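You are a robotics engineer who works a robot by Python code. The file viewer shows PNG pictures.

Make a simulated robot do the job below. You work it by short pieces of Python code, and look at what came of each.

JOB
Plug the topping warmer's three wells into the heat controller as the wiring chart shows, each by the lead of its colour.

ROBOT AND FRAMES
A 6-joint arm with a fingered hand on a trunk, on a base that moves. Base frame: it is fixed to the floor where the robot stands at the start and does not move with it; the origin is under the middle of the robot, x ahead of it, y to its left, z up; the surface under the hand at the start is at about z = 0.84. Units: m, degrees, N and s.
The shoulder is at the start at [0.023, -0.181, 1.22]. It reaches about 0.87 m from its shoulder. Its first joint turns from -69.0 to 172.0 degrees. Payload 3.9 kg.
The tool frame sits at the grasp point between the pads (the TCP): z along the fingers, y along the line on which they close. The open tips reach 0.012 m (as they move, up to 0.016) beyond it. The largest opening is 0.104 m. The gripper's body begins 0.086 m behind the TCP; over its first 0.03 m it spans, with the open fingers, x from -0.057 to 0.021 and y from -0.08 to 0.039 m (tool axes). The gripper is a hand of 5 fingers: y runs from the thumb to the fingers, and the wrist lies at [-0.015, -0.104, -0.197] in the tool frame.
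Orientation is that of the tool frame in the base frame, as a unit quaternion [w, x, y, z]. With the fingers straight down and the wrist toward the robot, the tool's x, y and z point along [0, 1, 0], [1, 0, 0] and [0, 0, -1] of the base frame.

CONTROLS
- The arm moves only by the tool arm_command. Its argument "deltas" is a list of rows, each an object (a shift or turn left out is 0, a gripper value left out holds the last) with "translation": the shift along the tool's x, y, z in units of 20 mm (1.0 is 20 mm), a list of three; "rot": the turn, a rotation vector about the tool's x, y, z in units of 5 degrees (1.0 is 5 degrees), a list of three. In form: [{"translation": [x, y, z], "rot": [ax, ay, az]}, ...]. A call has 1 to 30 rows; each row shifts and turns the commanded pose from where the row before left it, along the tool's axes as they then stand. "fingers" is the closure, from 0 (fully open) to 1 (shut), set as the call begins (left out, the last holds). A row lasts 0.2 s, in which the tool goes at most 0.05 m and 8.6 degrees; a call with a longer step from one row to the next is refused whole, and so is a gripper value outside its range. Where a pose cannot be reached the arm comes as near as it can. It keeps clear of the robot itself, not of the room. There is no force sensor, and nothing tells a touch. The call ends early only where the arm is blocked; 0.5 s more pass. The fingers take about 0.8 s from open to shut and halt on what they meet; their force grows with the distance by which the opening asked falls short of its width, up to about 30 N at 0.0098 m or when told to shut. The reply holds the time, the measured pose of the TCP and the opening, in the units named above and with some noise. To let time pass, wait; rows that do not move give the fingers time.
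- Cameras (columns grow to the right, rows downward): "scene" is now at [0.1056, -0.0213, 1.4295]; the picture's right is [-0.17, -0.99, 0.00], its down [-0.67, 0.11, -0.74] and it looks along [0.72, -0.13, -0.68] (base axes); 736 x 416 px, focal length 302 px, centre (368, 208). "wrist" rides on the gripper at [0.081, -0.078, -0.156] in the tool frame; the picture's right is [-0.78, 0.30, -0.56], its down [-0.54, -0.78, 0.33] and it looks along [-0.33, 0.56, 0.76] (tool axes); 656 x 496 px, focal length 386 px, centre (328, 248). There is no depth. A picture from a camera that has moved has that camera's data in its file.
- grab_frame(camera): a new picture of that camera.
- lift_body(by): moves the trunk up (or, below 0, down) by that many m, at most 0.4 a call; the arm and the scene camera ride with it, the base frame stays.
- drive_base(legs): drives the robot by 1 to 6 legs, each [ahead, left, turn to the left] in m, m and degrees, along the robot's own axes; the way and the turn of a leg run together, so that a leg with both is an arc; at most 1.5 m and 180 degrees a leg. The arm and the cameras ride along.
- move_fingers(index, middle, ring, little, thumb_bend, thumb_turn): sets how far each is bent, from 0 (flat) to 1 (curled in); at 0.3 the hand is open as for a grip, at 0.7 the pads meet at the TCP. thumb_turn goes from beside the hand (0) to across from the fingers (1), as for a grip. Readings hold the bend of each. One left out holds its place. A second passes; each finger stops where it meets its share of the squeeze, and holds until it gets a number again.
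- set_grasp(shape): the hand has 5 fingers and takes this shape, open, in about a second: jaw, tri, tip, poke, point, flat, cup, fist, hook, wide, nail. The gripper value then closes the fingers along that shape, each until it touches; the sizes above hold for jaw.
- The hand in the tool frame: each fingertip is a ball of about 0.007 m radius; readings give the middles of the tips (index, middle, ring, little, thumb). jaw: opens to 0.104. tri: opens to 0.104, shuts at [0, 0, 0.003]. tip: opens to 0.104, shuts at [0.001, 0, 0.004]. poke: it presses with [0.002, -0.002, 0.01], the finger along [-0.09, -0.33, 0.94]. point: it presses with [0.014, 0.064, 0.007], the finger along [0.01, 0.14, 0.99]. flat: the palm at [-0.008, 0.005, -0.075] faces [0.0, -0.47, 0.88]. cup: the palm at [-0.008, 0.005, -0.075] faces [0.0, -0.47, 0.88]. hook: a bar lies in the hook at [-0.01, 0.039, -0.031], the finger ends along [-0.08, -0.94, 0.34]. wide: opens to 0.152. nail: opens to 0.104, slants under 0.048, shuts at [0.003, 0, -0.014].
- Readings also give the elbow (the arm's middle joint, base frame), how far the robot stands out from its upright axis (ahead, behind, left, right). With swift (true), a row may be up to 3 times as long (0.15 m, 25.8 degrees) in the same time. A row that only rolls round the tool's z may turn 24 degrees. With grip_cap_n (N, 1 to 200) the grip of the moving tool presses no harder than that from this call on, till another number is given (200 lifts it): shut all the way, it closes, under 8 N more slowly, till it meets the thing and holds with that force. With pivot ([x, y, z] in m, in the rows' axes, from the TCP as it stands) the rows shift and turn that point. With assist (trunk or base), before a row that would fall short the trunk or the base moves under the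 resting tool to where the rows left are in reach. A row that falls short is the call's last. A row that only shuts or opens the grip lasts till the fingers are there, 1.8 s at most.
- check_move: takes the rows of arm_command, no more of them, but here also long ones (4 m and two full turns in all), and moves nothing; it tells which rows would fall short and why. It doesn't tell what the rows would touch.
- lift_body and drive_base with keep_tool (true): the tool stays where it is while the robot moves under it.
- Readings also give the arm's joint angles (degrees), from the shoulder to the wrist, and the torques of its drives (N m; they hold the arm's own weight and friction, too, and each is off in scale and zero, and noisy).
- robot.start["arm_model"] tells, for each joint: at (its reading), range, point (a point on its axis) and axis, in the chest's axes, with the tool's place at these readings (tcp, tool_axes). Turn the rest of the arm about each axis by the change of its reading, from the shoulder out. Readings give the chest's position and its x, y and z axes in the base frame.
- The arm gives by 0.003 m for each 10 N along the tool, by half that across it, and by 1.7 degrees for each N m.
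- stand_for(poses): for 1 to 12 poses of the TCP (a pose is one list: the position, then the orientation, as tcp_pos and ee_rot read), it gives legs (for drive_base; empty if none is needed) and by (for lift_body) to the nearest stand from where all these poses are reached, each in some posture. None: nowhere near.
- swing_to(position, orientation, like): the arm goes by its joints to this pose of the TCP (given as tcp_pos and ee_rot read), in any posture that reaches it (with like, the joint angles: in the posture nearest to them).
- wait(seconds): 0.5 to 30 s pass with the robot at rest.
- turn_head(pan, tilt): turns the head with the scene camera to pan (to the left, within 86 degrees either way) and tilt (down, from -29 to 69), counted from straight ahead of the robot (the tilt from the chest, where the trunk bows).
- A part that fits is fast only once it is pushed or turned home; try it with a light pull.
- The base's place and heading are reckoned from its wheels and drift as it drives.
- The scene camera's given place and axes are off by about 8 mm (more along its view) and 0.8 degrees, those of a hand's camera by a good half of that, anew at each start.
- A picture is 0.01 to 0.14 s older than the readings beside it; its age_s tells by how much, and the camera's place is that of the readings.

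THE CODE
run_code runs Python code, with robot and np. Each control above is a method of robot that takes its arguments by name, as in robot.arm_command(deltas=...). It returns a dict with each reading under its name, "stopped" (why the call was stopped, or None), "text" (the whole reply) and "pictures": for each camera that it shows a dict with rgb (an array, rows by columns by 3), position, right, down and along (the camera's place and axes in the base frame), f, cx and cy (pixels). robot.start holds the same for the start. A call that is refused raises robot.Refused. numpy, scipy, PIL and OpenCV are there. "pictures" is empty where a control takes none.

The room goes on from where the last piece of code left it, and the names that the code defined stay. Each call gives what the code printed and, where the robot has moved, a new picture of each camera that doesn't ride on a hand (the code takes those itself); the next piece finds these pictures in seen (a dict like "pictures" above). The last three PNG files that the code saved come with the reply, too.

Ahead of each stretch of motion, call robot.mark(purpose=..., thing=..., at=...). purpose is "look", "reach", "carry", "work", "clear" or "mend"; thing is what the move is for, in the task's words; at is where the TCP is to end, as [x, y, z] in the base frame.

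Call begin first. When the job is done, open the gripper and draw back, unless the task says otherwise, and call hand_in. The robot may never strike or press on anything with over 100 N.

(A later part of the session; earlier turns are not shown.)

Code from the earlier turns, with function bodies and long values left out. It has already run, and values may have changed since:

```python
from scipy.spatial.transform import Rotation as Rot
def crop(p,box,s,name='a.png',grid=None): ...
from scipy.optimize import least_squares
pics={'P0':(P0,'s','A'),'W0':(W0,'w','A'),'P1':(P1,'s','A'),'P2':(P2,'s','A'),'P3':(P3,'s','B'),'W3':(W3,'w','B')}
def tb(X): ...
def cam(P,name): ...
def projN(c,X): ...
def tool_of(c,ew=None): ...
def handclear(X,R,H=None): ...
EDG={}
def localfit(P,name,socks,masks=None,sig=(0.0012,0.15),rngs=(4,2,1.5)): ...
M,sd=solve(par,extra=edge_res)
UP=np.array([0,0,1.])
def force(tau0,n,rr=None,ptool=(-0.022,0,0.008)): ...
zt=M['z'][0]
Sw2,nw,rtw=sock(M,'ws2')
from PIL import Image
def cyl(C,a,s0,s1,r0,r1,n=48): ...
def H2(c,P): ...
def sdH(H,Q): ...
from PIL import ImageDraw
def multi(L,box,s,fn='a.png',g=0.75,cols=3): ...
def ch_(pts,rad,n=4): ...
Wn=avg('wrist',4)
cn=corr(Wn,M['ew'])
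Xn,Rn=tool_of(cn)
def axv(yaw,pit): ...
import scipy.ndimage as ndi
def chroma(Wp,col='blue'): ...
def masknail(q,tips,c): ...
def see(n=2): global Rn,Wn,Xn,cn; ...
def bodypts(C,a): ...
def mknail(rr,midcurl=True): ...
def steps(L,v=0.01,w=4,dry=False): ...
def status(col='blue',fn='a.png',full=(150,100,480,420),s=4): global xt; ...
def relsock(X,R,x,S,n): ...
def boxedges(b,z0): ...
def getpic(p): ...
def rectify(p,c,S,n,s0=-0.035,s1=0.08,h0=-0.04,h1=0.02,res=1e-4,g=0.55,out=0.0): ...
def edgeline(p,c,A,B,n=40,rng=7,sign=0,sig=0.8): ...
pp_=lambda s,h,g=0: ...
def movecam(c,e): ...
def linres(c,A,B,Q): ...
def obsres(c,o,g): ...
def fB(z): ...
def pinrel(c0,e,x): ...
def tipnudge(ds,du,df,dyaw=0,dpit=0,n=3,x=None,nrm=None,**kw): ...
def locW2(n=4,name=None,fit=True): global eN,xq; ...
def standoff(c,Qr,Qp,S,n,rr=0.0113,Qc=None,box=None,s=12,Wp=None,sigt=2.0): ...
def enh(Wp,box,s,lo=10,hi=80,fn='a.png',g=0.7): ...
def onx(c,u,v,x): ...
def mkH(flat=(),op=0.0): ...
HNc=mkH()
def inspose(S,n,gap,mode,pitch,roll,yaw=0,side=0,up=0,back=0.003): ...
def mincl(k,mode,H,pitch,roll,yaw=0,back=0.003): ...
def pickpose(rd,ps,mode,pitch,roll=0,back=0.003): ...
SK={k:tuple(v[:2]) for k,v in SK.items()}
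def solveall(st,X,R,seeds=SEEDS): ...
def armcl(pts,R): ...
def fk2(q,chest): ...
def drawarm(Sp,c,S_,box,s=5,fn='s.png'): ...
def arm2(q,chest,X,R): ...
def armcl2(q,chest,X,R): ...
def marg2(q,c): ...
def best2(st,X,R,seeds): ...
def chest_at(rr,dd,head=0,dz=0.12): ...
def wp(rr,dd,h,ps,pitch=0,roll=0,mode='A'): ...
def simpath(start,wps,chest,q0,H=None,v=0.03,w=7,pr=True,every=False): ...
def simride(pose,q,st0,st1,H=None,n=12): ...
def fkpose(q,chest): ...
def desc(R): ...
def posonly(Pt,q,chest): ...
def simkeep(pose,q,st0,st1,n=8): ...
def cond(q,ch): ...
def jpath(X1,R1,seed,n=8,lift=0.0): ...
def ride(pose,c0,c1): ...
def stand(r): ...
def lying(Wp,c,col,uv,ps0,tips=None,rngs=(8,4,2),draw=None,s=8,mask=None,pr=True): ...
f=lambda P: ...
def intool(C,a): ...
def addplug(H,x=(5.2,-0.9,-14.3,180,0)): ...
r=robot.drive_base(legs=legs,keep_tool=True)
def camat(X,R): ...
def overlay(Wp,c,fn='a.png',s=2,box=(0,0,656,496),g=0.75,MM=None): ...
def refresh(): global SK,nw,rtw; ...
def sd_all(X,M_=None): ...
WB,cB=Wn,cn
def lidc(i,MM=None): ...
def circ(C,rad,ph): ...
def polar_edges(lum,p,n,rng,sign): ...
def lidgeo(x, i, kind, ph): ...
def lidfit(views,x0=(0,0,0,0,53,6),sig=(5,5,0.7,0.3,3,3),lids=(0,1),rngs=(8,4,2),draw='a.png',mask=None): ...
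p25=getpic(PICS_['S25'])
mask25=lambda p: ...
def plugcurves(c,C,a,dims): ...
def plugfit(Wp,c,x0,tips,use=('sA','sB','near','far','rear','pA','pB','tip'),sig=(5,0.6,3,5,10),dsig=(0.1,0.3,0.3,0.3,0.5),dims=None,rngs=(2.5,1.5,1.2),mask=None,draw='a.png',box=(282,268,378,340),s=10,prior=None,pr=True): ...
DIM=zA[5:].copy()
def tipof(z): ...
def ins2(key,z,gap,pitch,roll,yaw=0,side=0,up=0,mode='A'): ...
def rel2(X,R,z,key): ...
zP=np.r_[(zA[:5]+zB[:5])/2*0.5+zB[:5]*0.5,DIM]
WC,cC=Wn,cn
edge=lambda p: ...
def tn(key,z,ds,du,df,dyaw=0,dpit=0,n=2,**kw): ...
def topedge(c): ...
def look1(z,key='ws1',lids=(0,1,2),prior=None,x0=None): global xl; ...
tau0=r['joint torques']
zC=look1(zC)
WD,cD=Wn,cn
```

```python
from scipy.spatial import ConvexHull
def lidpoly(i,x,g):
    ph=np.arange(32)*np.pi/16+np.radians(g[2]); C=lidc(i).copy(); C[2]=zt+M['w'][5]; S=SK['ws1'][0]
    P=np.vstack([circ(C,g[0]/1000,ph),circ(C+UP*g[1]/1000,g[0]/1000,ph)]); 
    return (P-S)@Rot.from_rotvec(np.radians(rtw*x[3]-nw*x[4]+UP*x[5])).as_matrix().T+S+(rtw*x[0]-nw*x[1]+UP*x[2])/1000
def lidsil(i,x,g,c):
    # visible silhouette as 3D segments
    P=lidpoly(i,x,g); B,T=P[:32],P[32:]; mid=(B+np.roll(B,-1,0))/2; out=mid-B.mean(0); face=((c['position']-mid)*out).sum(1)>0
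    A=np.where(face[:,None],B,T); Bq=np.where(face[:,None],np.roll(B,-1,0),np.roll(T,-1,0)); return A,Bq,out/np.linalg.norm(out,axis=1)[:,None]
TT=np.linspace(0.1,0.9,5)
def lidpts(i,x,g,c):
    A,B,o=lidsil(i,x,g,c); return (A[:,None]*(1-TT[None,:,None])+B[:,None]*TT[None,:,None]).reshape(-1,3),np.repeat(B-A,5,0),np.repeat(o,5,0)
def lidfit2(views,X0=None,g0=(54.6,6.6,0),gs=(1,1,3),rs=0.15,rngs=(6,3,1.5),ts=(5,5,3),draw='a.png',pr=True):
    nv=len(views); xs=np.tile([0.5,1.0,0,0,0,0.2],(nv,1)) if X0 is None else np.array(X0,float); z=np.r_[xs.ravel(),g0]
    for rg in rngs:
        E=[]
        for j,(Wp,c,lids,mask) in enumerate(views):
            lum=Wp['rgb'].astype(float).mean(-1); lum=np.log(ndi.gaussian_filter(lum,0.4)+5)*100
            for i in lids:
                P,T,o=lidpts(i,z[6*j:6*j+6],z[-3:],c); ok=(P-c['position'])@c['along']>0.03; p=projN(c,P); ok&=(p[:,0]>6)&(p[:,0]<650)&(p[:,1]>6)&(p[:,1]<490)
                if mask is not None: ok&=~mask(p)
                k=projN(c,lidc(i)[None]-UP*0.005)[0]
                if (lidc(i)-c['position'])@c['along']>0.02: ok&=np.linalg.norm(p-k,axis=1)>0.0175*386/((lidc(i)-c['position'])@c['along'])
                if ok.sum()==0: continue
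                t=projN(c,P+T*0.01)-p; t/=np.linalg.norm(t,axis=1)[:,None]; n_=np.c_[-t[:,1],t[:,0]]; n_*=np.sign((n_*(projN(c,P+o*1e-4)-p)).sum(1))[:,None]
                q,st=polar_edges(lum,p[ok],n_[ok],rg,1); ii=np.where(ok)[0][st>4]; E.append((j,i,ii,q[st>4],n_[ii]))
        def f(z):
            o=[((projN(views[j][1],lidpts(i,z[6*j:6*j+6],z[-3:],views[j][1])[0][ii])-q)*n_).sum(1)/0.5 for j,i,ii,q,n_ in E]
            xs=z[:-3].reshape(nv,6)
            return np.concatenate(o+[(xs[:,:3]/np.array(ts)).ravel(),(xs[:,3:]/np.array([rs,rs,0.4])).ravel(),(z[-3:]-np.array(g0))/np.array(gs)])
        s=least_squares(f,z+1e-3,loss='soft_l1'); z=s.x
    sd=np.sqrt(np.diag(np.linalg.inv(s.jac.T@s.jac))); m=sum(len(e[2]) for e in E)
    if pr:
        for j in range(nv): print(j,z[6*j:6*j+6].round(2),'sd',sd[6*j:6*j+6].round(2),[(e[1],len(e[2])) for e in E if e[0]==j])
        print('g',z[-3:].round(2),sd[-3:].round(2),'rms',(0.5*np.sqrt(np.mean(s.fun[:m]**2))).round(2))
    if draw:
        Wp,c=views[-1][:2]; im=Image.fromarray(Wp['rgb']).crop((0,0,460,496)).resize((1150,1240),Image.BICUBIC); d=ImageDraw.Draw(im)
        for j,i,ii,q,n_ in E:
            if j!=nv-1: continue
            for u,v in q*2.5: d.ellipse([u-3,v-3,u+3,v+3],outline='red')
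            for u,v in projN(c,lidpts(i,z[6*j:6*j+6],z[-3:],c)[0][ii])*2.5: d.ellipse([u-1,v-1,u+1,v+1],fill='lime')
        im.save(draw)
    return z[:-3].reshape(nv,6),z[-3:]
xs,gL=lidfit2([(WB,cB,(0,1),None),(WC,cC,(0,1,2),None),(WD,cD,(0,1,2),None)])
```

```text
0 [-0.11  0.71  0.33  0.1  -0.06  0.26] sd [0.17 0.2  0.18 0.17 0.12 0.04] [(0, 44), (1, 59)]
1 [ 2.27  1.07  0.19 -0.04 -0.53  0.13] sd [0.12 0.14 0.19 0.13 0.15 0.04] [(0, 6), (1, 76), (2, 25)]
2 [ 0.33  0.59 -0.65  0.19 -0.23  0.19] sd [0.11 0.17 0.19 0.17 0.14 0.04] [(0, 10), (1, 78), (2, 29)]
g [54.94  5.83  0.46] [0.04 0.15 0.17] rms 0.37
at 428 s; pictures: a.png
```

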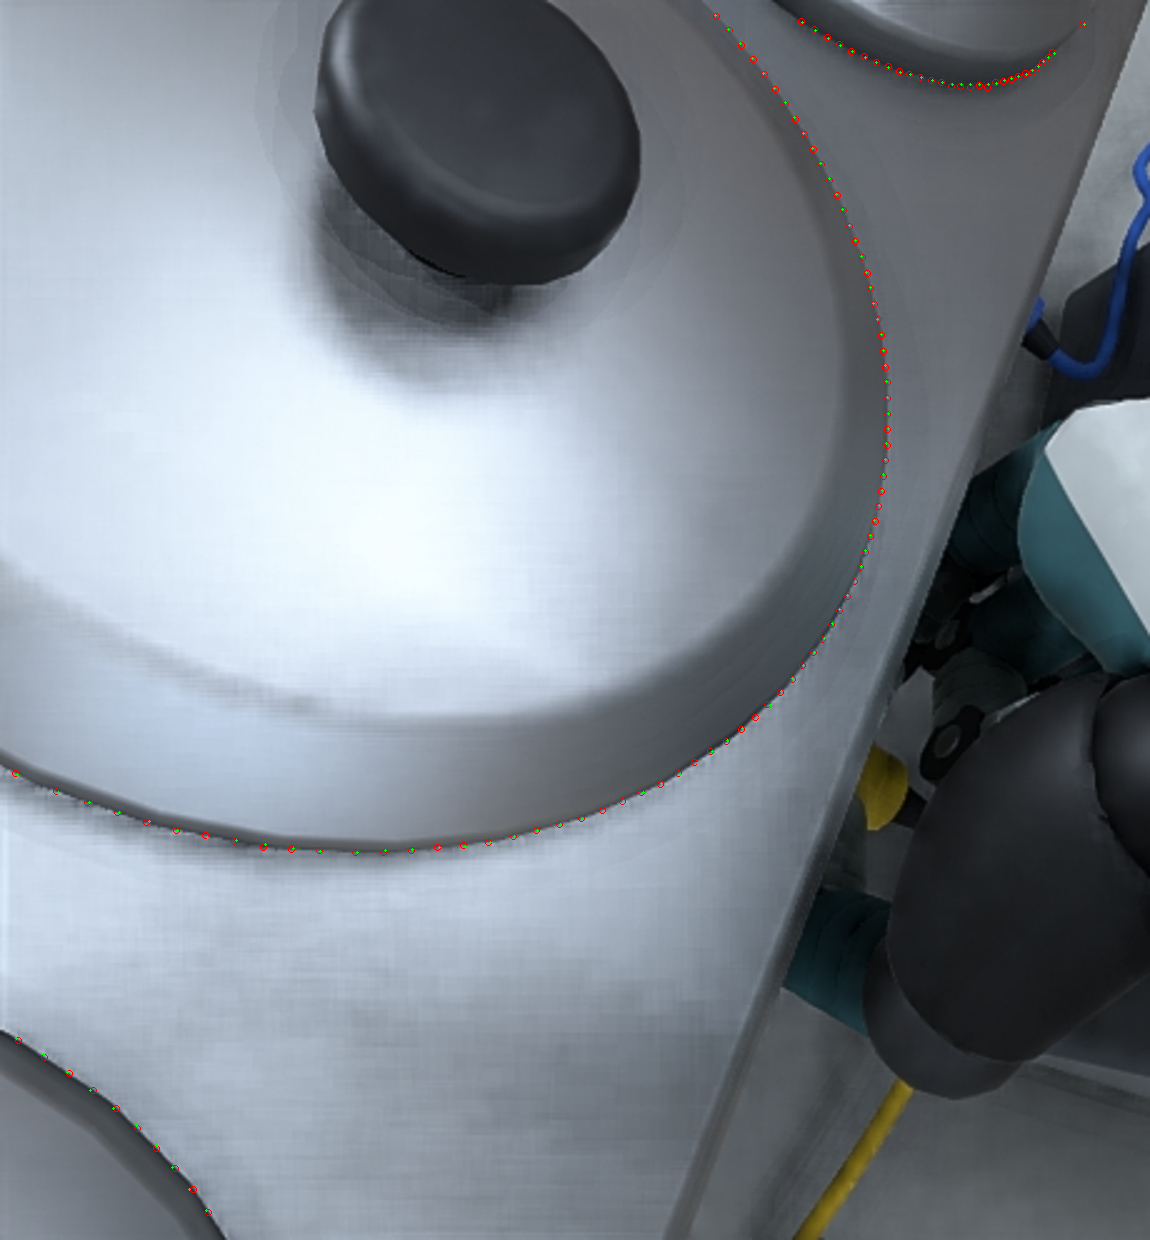

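```python
pics['Q']=(p25,'w','none'); PQ=localfit(M,'Q',['ws0','ws1','ws2'],None,sig=(0.006,0.15),rngs=(8,4,2,1.5)); cQ=cam(PQ,'Q'); EDG.pop('Q'); pics.pop('Q')
x25,_=lidfit2([(p25,cQ,(0,2),mask25)],X0=[[0,0.5,0.5,0,0,0]],g0=gL,gs=(0.01,0.01,0.01),rs=0.02,rngs=(3,1.5),ts=(0.3,5,5))
pics['Q']=(pics['W4'][0],'w','C'); 
try:
    PQ=localfit(M,'Q',['ws0','ws1','ws2'],None,sig=(0.006,0.15),rngs=(4,2,1.5)); c4=cam(PQ,'Q'); 
    x4,_=lidfit2([(pics['W4'][0],c4,(0,1,2),None)],X0=[[0,0.5,0.5,0,0,0]],g0=gL,gs=(0.01,0.01,0.01),rs=0.02,rngs=(3,1.5),draw='b.png')
finally:
    EDG.pop('Q',None); pics.pop('Q')
```

```text
Q corr [-0.45 -2.13  3.17 -0.25  0.22  0.1 ] rms px 0.15 [('ws0', 'o', 28), ('ws1', 'o', 28), ('ws2', 'o', 28), ('ws2', 'h', 10)]
0 [ 0.17  0.51  1.6   0.    0.01 -0.02] sd [0.25 0.22 0.19 0.02 0.02 0.06] [(0, 54), (2, 29)]
g [54.94  5.83  0.46] [0.01 0.01 0.01] rms 0.32
Q corr [-0.07 -3.68  1.03 -0.02  0.06  0.06] rms px 0.15 [('ws0', 'o', 19), ('ws1', 'o', 28), ('ws2', 'o', 26)]
0 [ 0.17  1.16  1.26 -0.01 -0.03  0.  ] sd [0.17 0.11 0.27 0.03 0.04 0.04] [(0, 135), (1, 144), (2, 128)]
g [54.94  5.82  0.46] [0.01 0.01 0.01] rms 0.39
at 428 s; pictures: a.png, b.png
```

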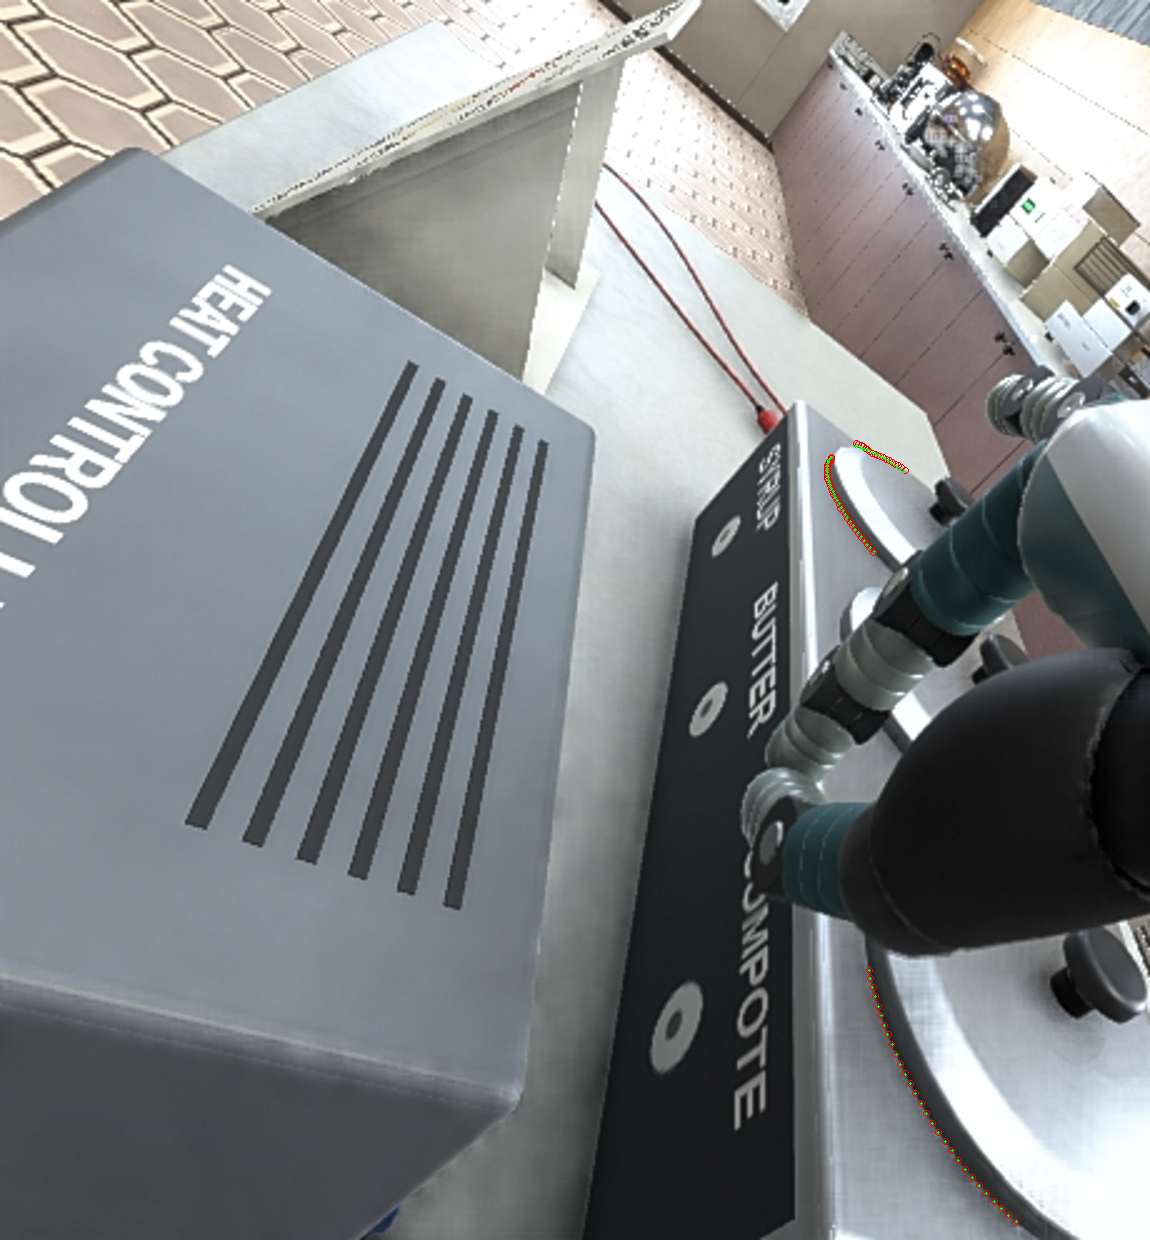

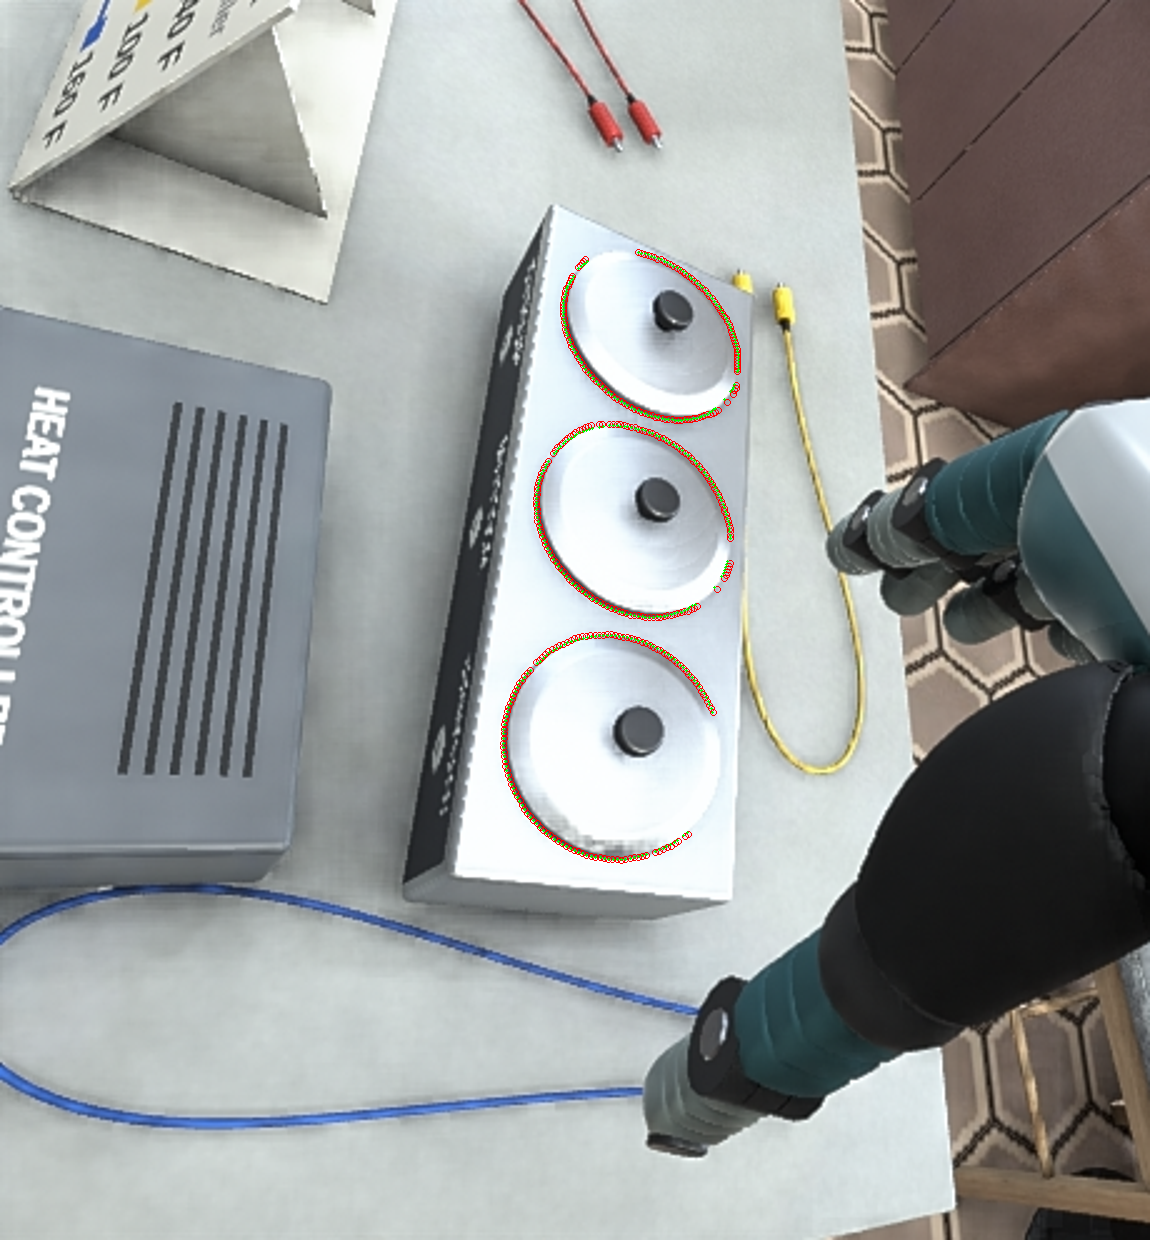

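```python
CAL=np.array([0.17,0.8,1.45])
def look2(z,key='ws1',lids=(0,1,2),prior=None,fitplug=True,drawl=None):
    global xs
    see(3); tips=r['fingertips']
    xs,_=lidfit2([(Wn,cn,lids,None)],X0=[[0.5,0.7,0,0,-0.2,0.2]],g0=gL,gs=(0.01,0.01,0.01),rngs=(7,3,1.5),draw=drawl,pr=False); x=xs[0]
    mid=(np.array(tips[0])+np.array(tips[4]))*500
    pri=zP[:5].copy() if prior is None else np.array(prior,float); pri[0]+=mid[0]-3.3
    if fitplug:
        try: z=plugfit(Wn,cn,z[:5],tips,use=('sA','sB','rear'),dims=DIM,dsig=[0.01]*5,draw='a.png',prior=pri,sig=(1.0,0.4,0.4,3,2),mask=topedge(cn),box=(300,260,400,350))
        except Exception as e: print('no fit',e)
    d=rel2(Xn,Rn,z,key)*1000; o=x[:3]-CAL; print('lids',x.round(2),'TRUE side %.1f up %.1f gap %.1f'%(d[0]-o[0],d[1]-o[2],d[2]+o[1]),'q',r['joint angles'])
    return z
tn('ws1',zC,0.8,-2.4,-2.2,dpit=-1.0,n=2)
zC=look2(zC); force(tau0,nw,ptool=(0.028,0,-0.014))
```

```text
428.6 None 0.0085 [1.73, 10.18, 0.26, 1.4, 0.64, -0.67, 0.11] [0.0046, 0.0108, -0.0144] [0.0009, -0.0138, -0.0152] []
x [  4.25  -2.26 -13.98 182.92  -3.51] dims [ 7.28 14.    0.73  2.64  9.75] sd [0.29 0.3  0.37 2.37 2.75] rms 0.24 tip [ 27.9  -3.5 -15.4]
pin tip: side 2.0 up -1.5 gap -2.8 | yaw 1.1 pitch(up) 1.8
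lids [ 1.74  1.46  0.11 -0.02 -0.44  0.17] TRUE side 0.4 up -0.1 gap -2.2 q [-30.4, 72.0, 0.0, 96.4, 76.6, -90.0, -169.4]
hand pushes: in 1.8 right 0.3 up -1.6 N sd [0.7 0.6 1.4]
at 429 s; pictures: scene, a.png
```

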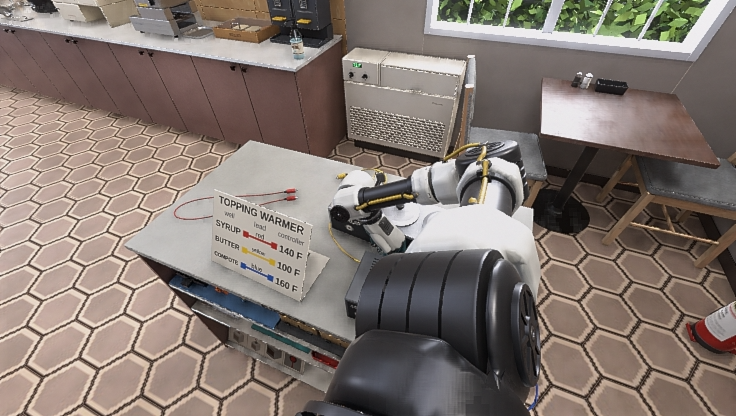

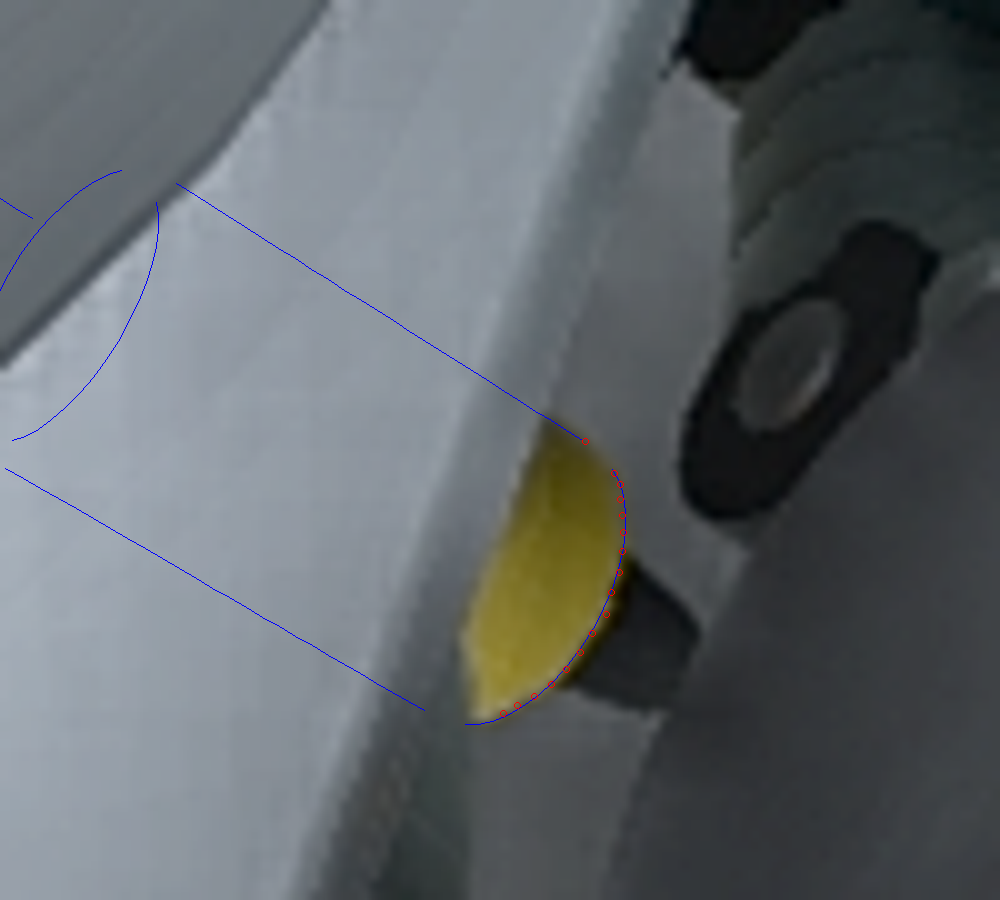

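```python
see(8); WE,cE=Wn,cn
multi([WC,WD,WE],(335,292,380,342),11,'b.png',g=0.55,cols=3)
def rearfit(Wp,c,z0,sig,prior,draw='a.png'):
    X,R=tool_of(c); ch=chroma(Wp,'yellow'); ch=ndi.gaussian_filter(ch,0.4); z=np.array(z0[:5],float); mk=topedge(c)
    for rg in (3,2,1.5):
        C=X+R@(z[:3]/1000); a=R@axv(z[3],z[4]); H=H2(c,np.vstack([cyl(C,a,-0.014,0.014,0.0067,0.0067),cyl(C,a,-0.0134,0.0134,0.00728,0.00728)]))
        Hh=np.vstack([H,H[:1]]); L=np.r_[0,np.cumsum(np.linalg.norm(np.diff(Hh,axis=0),axis=1))]; t=np.arange(0,L[-1],0.8)
        f=lambda t:np.c_[np.interp(t%L[-1],L,Hh[:,0]),np.interp(t%L[-1],L,Hh[:,1])]
        p=f(t); tg=f(t+1)-f(t-1); n=np.c_[tg[:,1],-tg[:,0]]; n/=np.linalg.norm(n,axis=1)[:,None]; n*=np.sign(((p-H.mean(0))*n).sum(1))[:,None]
        ok=~mk(p+np.array([2.0,0.8]))&((p[:,0]>348.5)|(p[:,1]<315)); q,st=polar_edges(ch,p[ok],n[ok],rg,-1); Q=q[st>3]
        def g(z):
            C=X+R@(z[:3]/1000); a=R@axv(z[3],z[4]); return np.r_[sdH(H2(c,np.vstack([cyl(C,a,-0.014,0.014,0.0067,0.0067),cyl(C,a,-0.0134,0.0134,0.00728,0.00728)])),Q)/0.3,(z-np.array(prior))/np.array(sig)]
        s=least_squares(g,z+1e-3,loss='soft_l1'); z=s.x
    print('rear x',z.round(2),'sd',np.sqrt(np.diag(np.linalg.inv(s.jac.T@s.jac))).round(2),'n',len(Q),'rms %.2f'%(0.3*np.sqrt(np.mean(s.fun[:-5]**2))))
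    return np.r_[z,DIM]
for Wp,c in ((WC,cC),(WD,cD),(WE,cE)):
    z_=rearfit(Wp,c,zC,(1.5,0.3,0.3,8,10),[4.2,-2.2,-13.9,183,-1])
```

```text
rear x [  4.23  -2.04 -14.   181.89  -2.15] sd [0.2  0.19 0.29 1.06 1.37] n 61 rms 0.09
rear x [  3.39  -2.03 -14.12 185.88  -8.15] sd [0.27 0.22 0.35 1.38 1.68] n 61 rms 0.11
rear x [  2.85  -2.19 -13.92 190.62 -15.58] sd [0.28 0.21 0.28 1.6  1.69] n 47 rms 0.14
at 429 s; pictures: b.png
```

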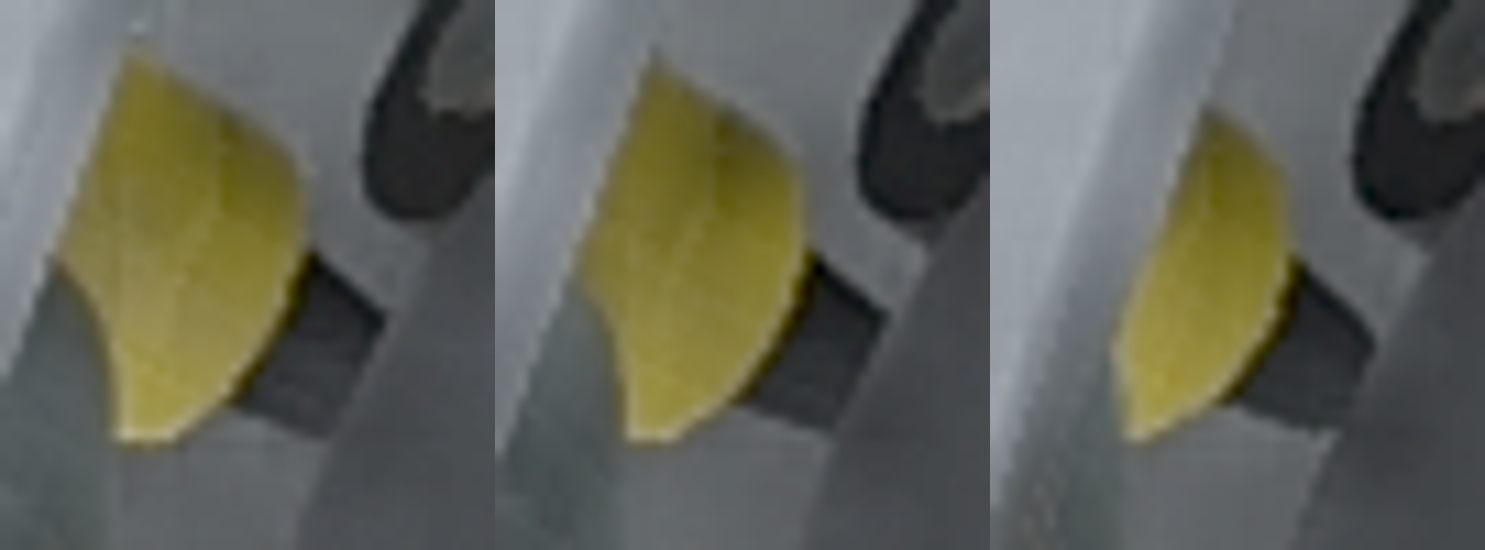

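```python
zR=np.r_[4.3,-2.2,-14.0,182.9,-1.0,DIM]
def look3(z,key='ws1',lids=(0,1,2),zr=None):
    global xs
    see(6); tips=r['fingertips']
    xs,_=lidfit2([(Wn,cn,lids,None)],X0=[[0.5,0.7,0,0,-0.2,0.2]],g0=gL,gs=(0.01,0.01,0.01),rngs=(7,3,1.5),draw=None,pr=False); x=xs[0]; o=x[:3]-CAL
    S,n=SK[key]
    for nm,zz in (('rigid',zR if zr is None else zr),('fit',None)):
        if zz is None:
            try: zz=z=rearfit(Wn,cn,z,(1.5,0.3,0.3,8,10),[4.2,-2.2,-13.9,183,-1])
            except Exception as e: print('no fit',e); break
        a=Rn@axv(zz[3],zz[4]); d=(Xn+Rn@tipof(zz)-S)*1000
        print(nm,'side %.1f up %.1f gap %.1f yaw %.1f pit %.1f'%(d@rtw-o[0],d[2]-o[2],d@n+o[1],np.degrees(np.arctan2(-a@rtw,-a@n)),np.degrees(np.arcsin(a[2]))))
    print('lids',x.round(2),'q',r['joint angles']); multi([Wn],(320,275,400,355),9,'a.png',g=0.55)
    return z
zC=look3(zC)
tn('ws1',zR,-1.7,4.0,0.2,n=3)
zC=look3(zC); force(tau0,nw,ptool=(0.028,0,-0.014))
```

```text
rigid side 0.3 up -1.2 gap -2.2 yaw 1.4 pit -0.6
rear x [  2.76  -2.27 -13.89 191.48 -16.12] sd [0.29 0.22 0.28 1.6  1.64] n 46 rms 0.09
fit side -2.3 up 5.4 gap 0.4 yaw 7.8 pit 15.5
lids [ 1.74  1.46  0.12 -0.01 -0.43  0.18] q [-30.4, 72.0, 0.0, 96.4, 76.6, -90.0, -169.4]
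429.4 None 0.0083 [2.6, 12.83, 0.22, 1.79, 0.18, -0.39, 0.21] [0.0046, 0.0108, -0.0144] [0.0032, -0.0147, -0.0149] []
rigid side 1.4 up -2.1 gap -1.3 yaw 1.5 pit -0.7
rear x [  3.38  -2.22 -13.92 190.17 -16.82] sd [0.31 0.21 0.28 1.68 1.86] n 47 rms 0.11
fit side -0.6 up 4.7 gap 0.7 yaw 6.4 pit 16.0
lids [ 0.16  1.9   1.46 -0.37  0.39 -0.22] q [-30.6, 72.5, 0.0, 96.7, 77.0, -89.5, -169.2]
hand pushes: in 2.1 right -2.1 up 1.7 N sd [0.7 0.6 1.4]
at 429 s; pictures: scene, a.png
```

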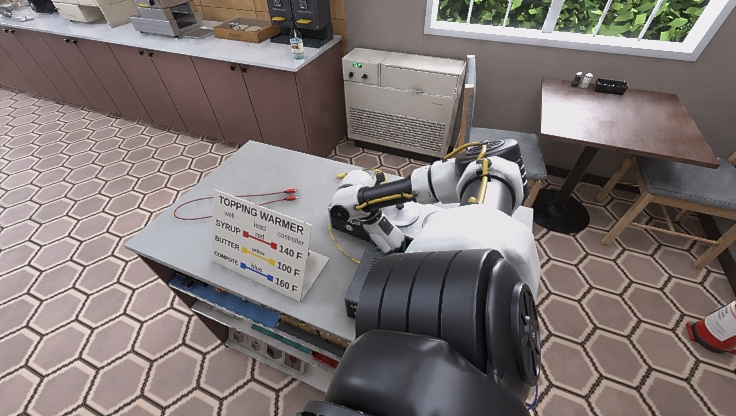

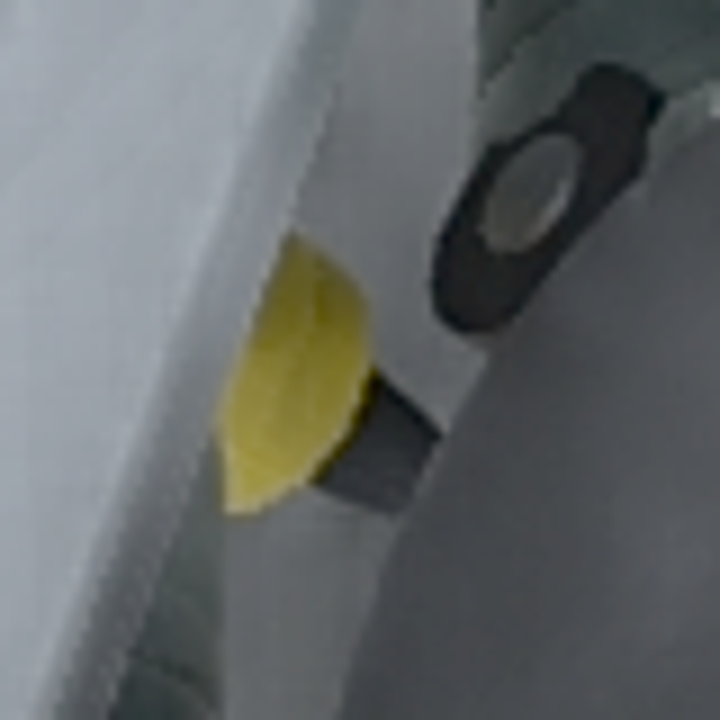

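```python
WF,cF=Wn,cn
print(tool_of(cD)[0],tool_of(cE)[0],tool_of(cF)[0],r['tcp_pos'])
xs3,_=lidfit2([(WD,cD,(0,1,2),None),(WE,cE,(0,1,2),None),(WF,cF,(0,1,2),None)],X0=[[0.3,0.6,-0.6,0,-0.2,0.2],[1.7,1.4,0.1,0,-0.3,0.2],[1,1.4,0.5,0,-0.2,0.2]],g0=gL,gs=(0.01,0.01,0.01),rngs=(8,4,1.5))
multi([WD,WE,WF],(120,0,460,360),2,'b.png',cols=3)
```

```text
[ 0.733  -0.0521  0.8661] [ 0.7328 -0.05    0.8641] [ 0.7331 -0.0507  0.8644] [0.7308, -0.0528, 0.8661]
0 [ 0.31  0.61 -0.63  0.18 -0.2   0.19] sd [0.07 0.16 0.12 0.16 0.1  0.04] [(0, 10), (1, 78), (2, 29)]
1 [ 1.72  1.48  0.15 -0.03 -0.4   0.18] sd [0.07 0.12 0.11 0.12 0.1  0.04] [(0, 7), (1, 76), (2, 27)]
2 [ 2.2   1.31 -0.54  0.01 -0.47  0.16] sd [0.07 0.12 0.11 0.12 0.1  0.04] [(0, 10), (1, 76), (2, 27)]
g [54.96  5.83  0.46] [0.02 0.01 0.01] rms 0.42
at 429 s; pictures: a.png
```

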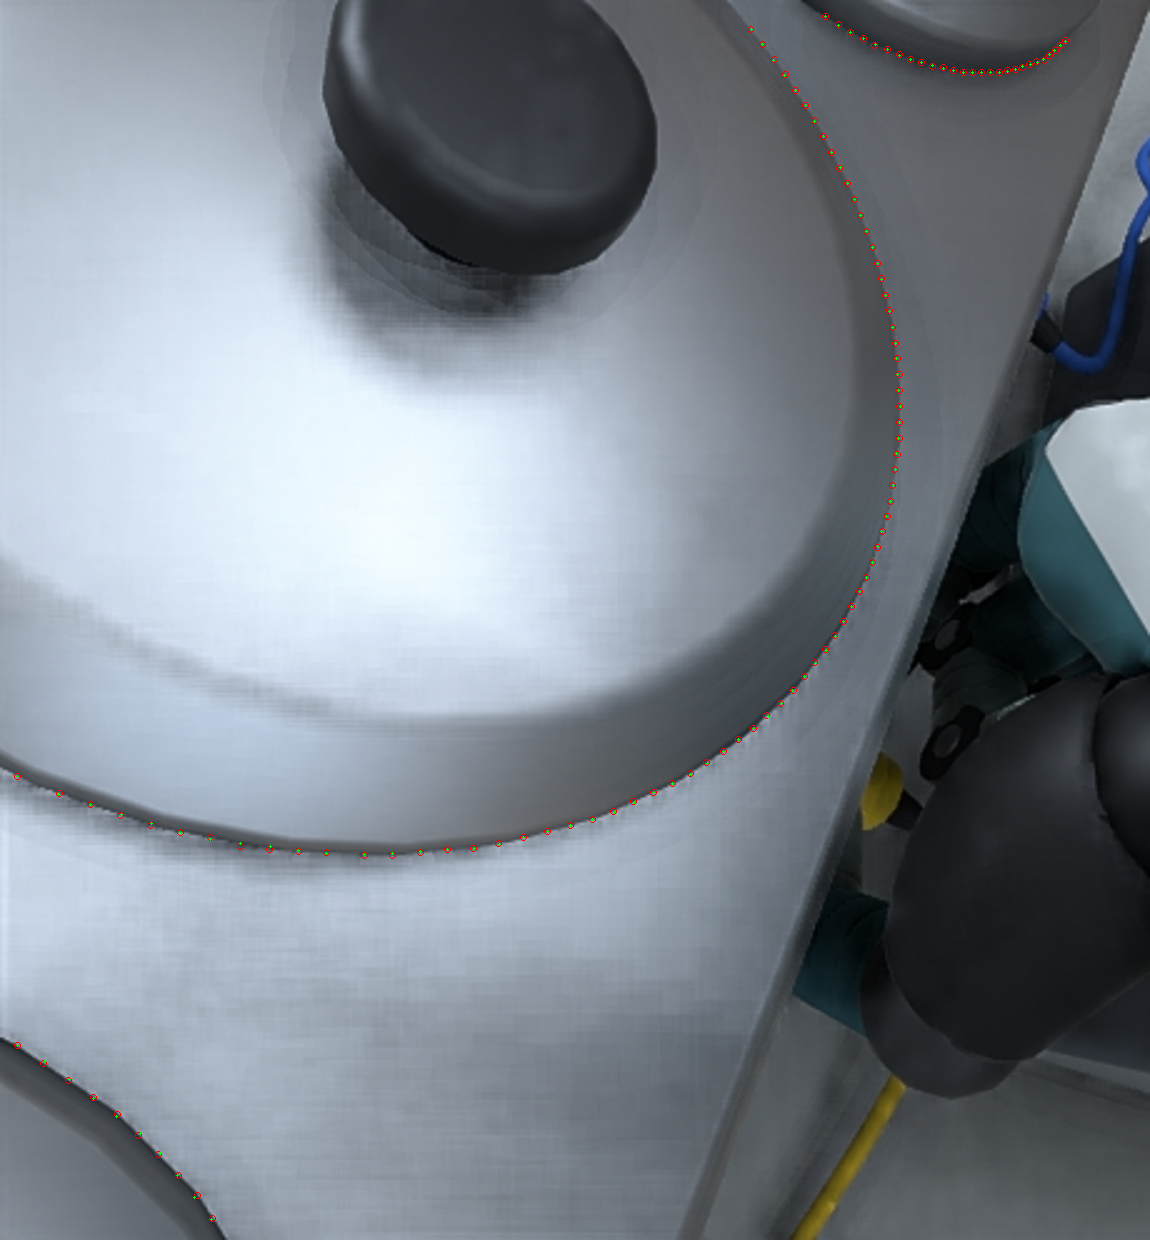

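```python
def lidrob(Wp,c,lids=(0,1,2),starts=None):
    best=None
    for x0 in starts or ([1.5,1.2,-0.3,0,-0.35,0.17],[0.3,0.6,-0.5,0.1,-0.2,0.2],[2.3,1.3,0.3,0,-0.45,0.17]):
        xs_,_=lidfit2([(Wp,c,lids,None)],X0=[x0],g0=gL,gs=(0.01,0.01,0.01),rngs=(8,4,1.5),draw=None,pr=False); x=xs_[0]
        lum=np.log(ndi.gaussian_filter(Wp['rgb'].astype(float).mean(-1),0.4)+5)*100; sc=0
        for i in lids:
            P,T,o=lidpts(i,x,gL,c); ok=(P-c['position'])@c['along']>0.03; p=projN(c,P); ok&=(p[:,0]>6)&(p[:,0]<650)&(p[:,1]>6)&(p[:,1]<490)
            if ok.sum()==0: continue
            t=projN(c,P+T*0.01)-p; t/=np.linalg.norm(t,axis=1)[:,None]; n_=np.c_[-t[:,1],t[:,0]]; n_*=np.sign((n_*(projN(c,P+o*1e-4)-p)).sum(1))[:,None]
            q,st=polar_edges(lum,p[ok],n_[ok],1.0,1); sc+=np.clip(st,0,15).sum()
        if best is None or sc>best[0]: best=(sc,x)
    return best[1]
def look3(z,key='ws1',lids=(0,1,2),zr=None):
    global xs
    see(6); x=xs=lidrob(Wn,cn,lids); o=x[:3]-CAL
    S,n=SK[key]
    for nm,zz in (('rigid',zR if zr is None else zr),('fit',None)):
        if zz is None:
            try: zz=z=rearfit(Wn,cn,z,(1.5,0.3,0.3,8,10),[4.2,-2.2,-13.9,183,-1])
            except Exception as e: print('no fit',e); break
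        a=Rn@axv(zz[3],zz[4]); d=(Xn+Rn@tipof(zz)-S)*1000
        print(nm,'side %.1f up %.1f gap %.1f yaw %.1f pit %.1f'%(d@rtw-o[0],d[2]-o[2],d@n+o[1],np.degrees(np.arctan2(-a@rtw,-a@n)),np.degrees(np.arcsin(a[2]))))
    print('lids',x.round(2),'q',r['joint angles']); multi([Wn],(320,275,400,355),9,'a.png',g=0.55)
    return z
tn('ws1',zR,-0.7,3.0,0.6,n=3)
zC=look3(zC); force(tau0,nw,ptool=(0.028,0,-0.014)); WG,cG=Wn,cn
```

```text
431.2 None 0.0081 [2.38, 13.01, 0.05, 0.23, -0.7, -0.92, 0.09] [0.0033, 0.0092, -0.0142] [0.0031, -0.0142, -0.0141] []
rigid side -0.4 up 3.8 gap -2.0 yaw 1.5 pit -0.3
rear x [  4.27  -2.4  -13.77 183.91  -7.6 ] sd [0.27 0.2  0.3  1.48 2.03] n 59 rms 0.09
fit side -0.6 up 6.4 gap -1.8 yaw 1.6 pit 6.4
lids [ 0.44  0.84  0.64  0.12 -0.25  0.26] q [-32.8, 75.0, 0.0, 97.4, 78.7, -87.1, -168.4]
hand pushes: in 5.9 right -1.6 up 2.2 N sd [0.7 0.6 1.5]
at 431 s; pictures: scene, a.png
```

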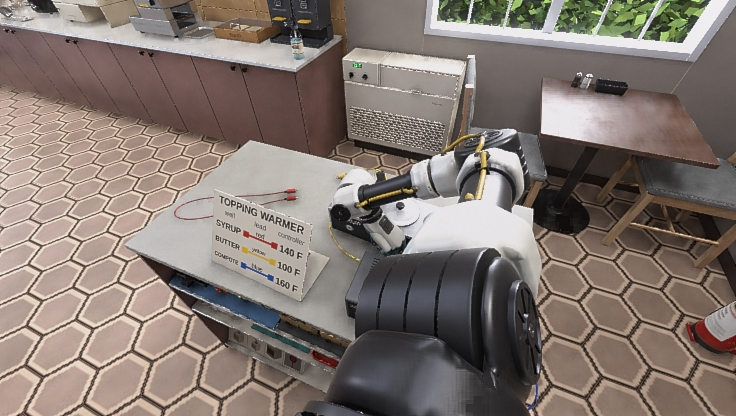

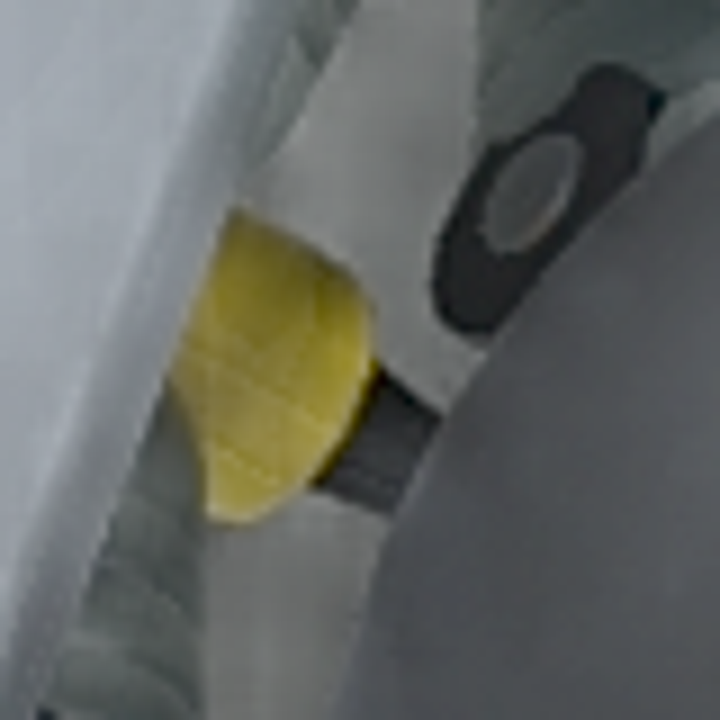

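```python
robot.mark(purpose='mend',thing='yellow lead into BUTTER (pin stood above the hole)',at=[float(x) for x in Xn+nw*0.003-UP*0.004])
mv=lambda ds,du,df:{'translation':list(map(float,Rn.T@(rtw*ds+UP*du-nw*df)/20))}
r=robot.arm_command(deltas=[mv(0,1,0),mv(0,1,0),mv(0,0,0),mv(0,0,-2.8),mv(0,0,-2.8)]); print(r['time_s'],r['joint torques'],r['fingertips'])
zC=look3(zC); force(tau0,nw,ptool=(0.028,0,-0.014)); WH,cH=Wn,cn
```

```text
432.6 [2.77, 9.76, 0.29, 2.96, 1.41, -0.59, 0.13] [[0.0035, 0.0097, -0.0133], [-0.0092, -0.0019, -0.0575], [-0.0247, -0.0037, -0.0665], [-0.0371, -0.0054, -0.0709], [0.0041, -0.0146, -0.0139]]
rigid side -1.0 up 5.4 gap -0.4 yaw 1.7 pit -0.8
rear x [  5.28  -2.79 -13.71 182.25  -1.73] sd [0.25 0.23 0.36 1.03 1.48] n 65 rms 0.09
fit side -1.3 up 5.4 gap -1.4 yaw 1.0 pit -0.2
lids [ 1.62  0.58 -0.63  0.09 -0.44  0.24] q [-34.2, 76.8, 0.0, 98.5, 80.6, -85.7, -167.8]
hand pushes: in -2.6 right 0.2 up 0.8 N sd [0.7 0.6 1.5]
at 433 s; pictures: scene, a.png
```

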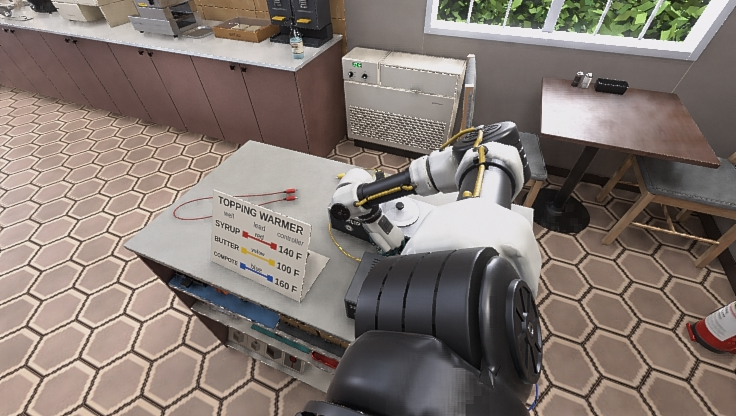

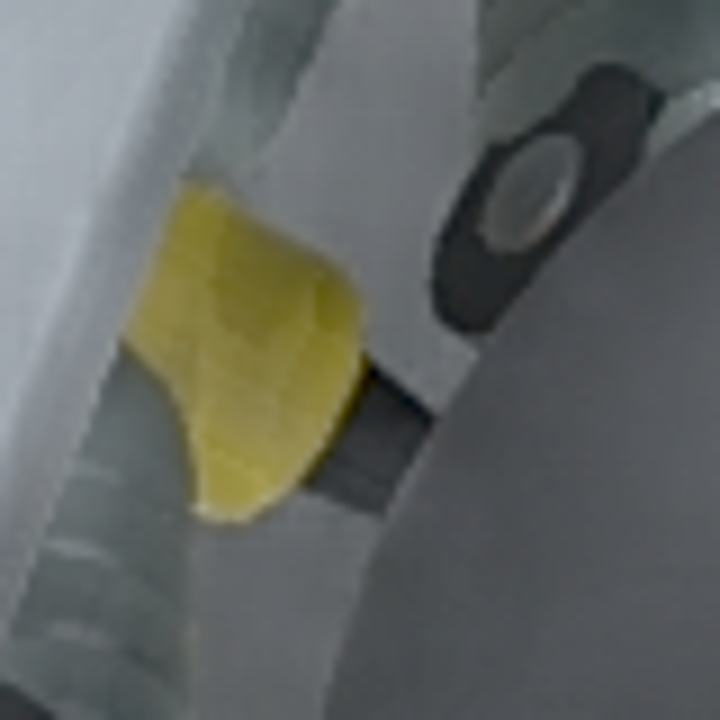

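```python
r=robot.arm_command(deltas=[mv(0,0,-2.2),mv(0,0,0),mv(0.7,-2.5,0),mv(0.7,-2.5,0)]); print(r['time_s'],r['joint torques'],r['fingertips'])
zC=look3(zC); force(tau0,nw,ptool=(0.028,0,-0.014))
```

```text
433.7 [1.73, 7.84, 0.2, 2.75, 1.75, -0.07, 0.14] [[0.0035, 0.0097, -0.0133], [-0.0092, -0.0019, -0.0575], [-0.0247, -0.0037, -0.0665], [-0.0371, -0.0054, -0.0709], [0.0041, -0.0146, -0.0139]]
rigid side -0.4 up 4.5 gap 2.3 yaw 1.8 pit -1.6
rear x [  5.6   -2.72 -13.56 180.39  -5.42] sd [0.36 0.31 0.51 1.37 1.96] n 60 rms 0.10
fit side 0.3 up 5.7 gap 1.0 yaw -1.3 pit 2.4
lids [ 1.92  1.58 -1.41 -0.01 -0.5   0.16] q [-32.6, 75.1, 0.0, 97.8, 80.0, -87.7, -168.9]
hand pushes: in -2.1 right 0.4 up -5.3 N sd [0.7 0.6 1.5]
at 434 s; pictures: scene, a.png
```

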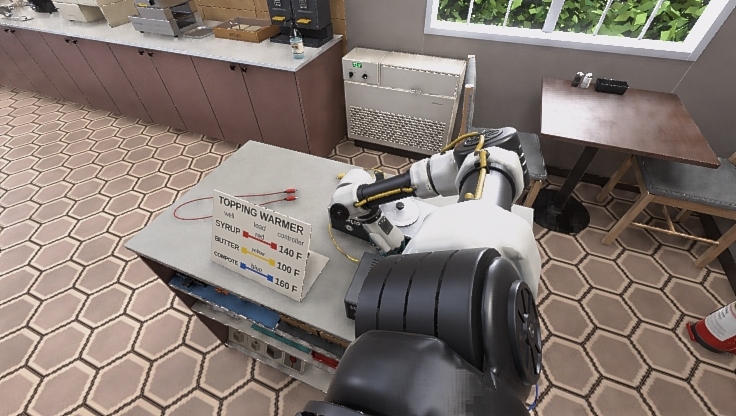

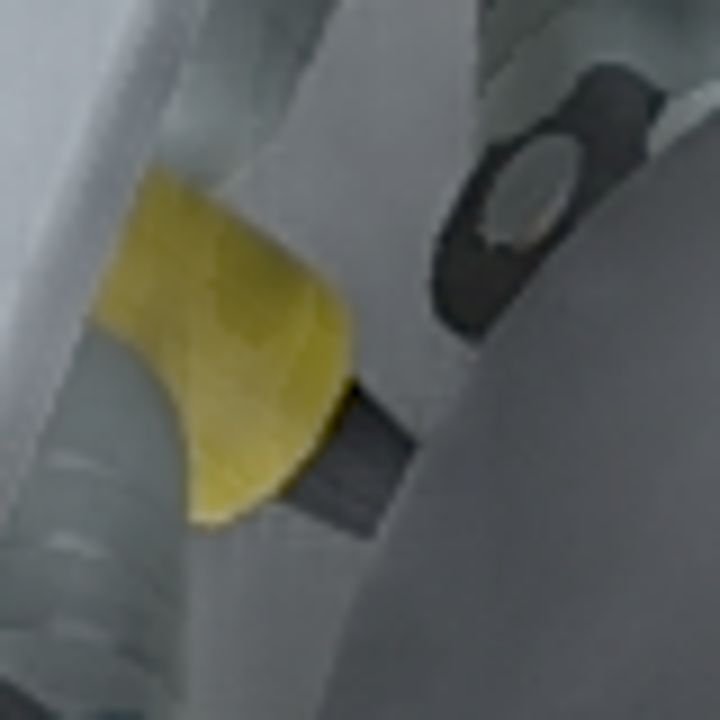

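```python
o=xs[:3]-CAL; Xtrue=Xn-(rtw*o[0]-nw*o[1]+UP*o[2])/1000
h=handclear(Xtrue,Rn,HNc); print(sorted([(v[1],k,v[0]) for k,v in h.items()])[:5])
tn('ws1',zC,0.0,-2.0,0.0,dpit=-2.5,n=2)
zC=look3(zC); force(tau0,nw,ptool=(0.028,0,-0.014))
```

```text
[(2, 'little', 'ctrl'), (7, 'thumb', 'warmer'), (11, 'palm', 'ctrl'), (12, 'index', 'warmer'), (15, 'ring', 'ctrl')]
434.5 None 0.0077 [2.43, 10.05, 0.22, 2.12, 0.75, -0.35, 0.15] [0.0035, 0.0097, -0.0133] [0.0041, -0.0146, -0.0139] []
rigid side 0.1 up 0.5 gap 3.4 yaw 1.7 pit -3.5
rear x [  5.58  -2.58 -13.68 180.11  -6.54] sd [0.29 0.25 0.39 1.42 2.03] n 53 rms 0.08
fit side 1.1 up 2.3 gap 2.1 yaw -1.8 pit 1.6
lids [ 2.67  1.35 -0.11 -0.   -0.62  0.22] q [-31.9, 74.5, 0.0, 96.5, 81.2, -87.7, -171.1]
hand pushes: in 0.6 right -0.9 up -1.1 N sd [0.6 0.6 1.5]
at 434 s; pictures: scene, a.png
```

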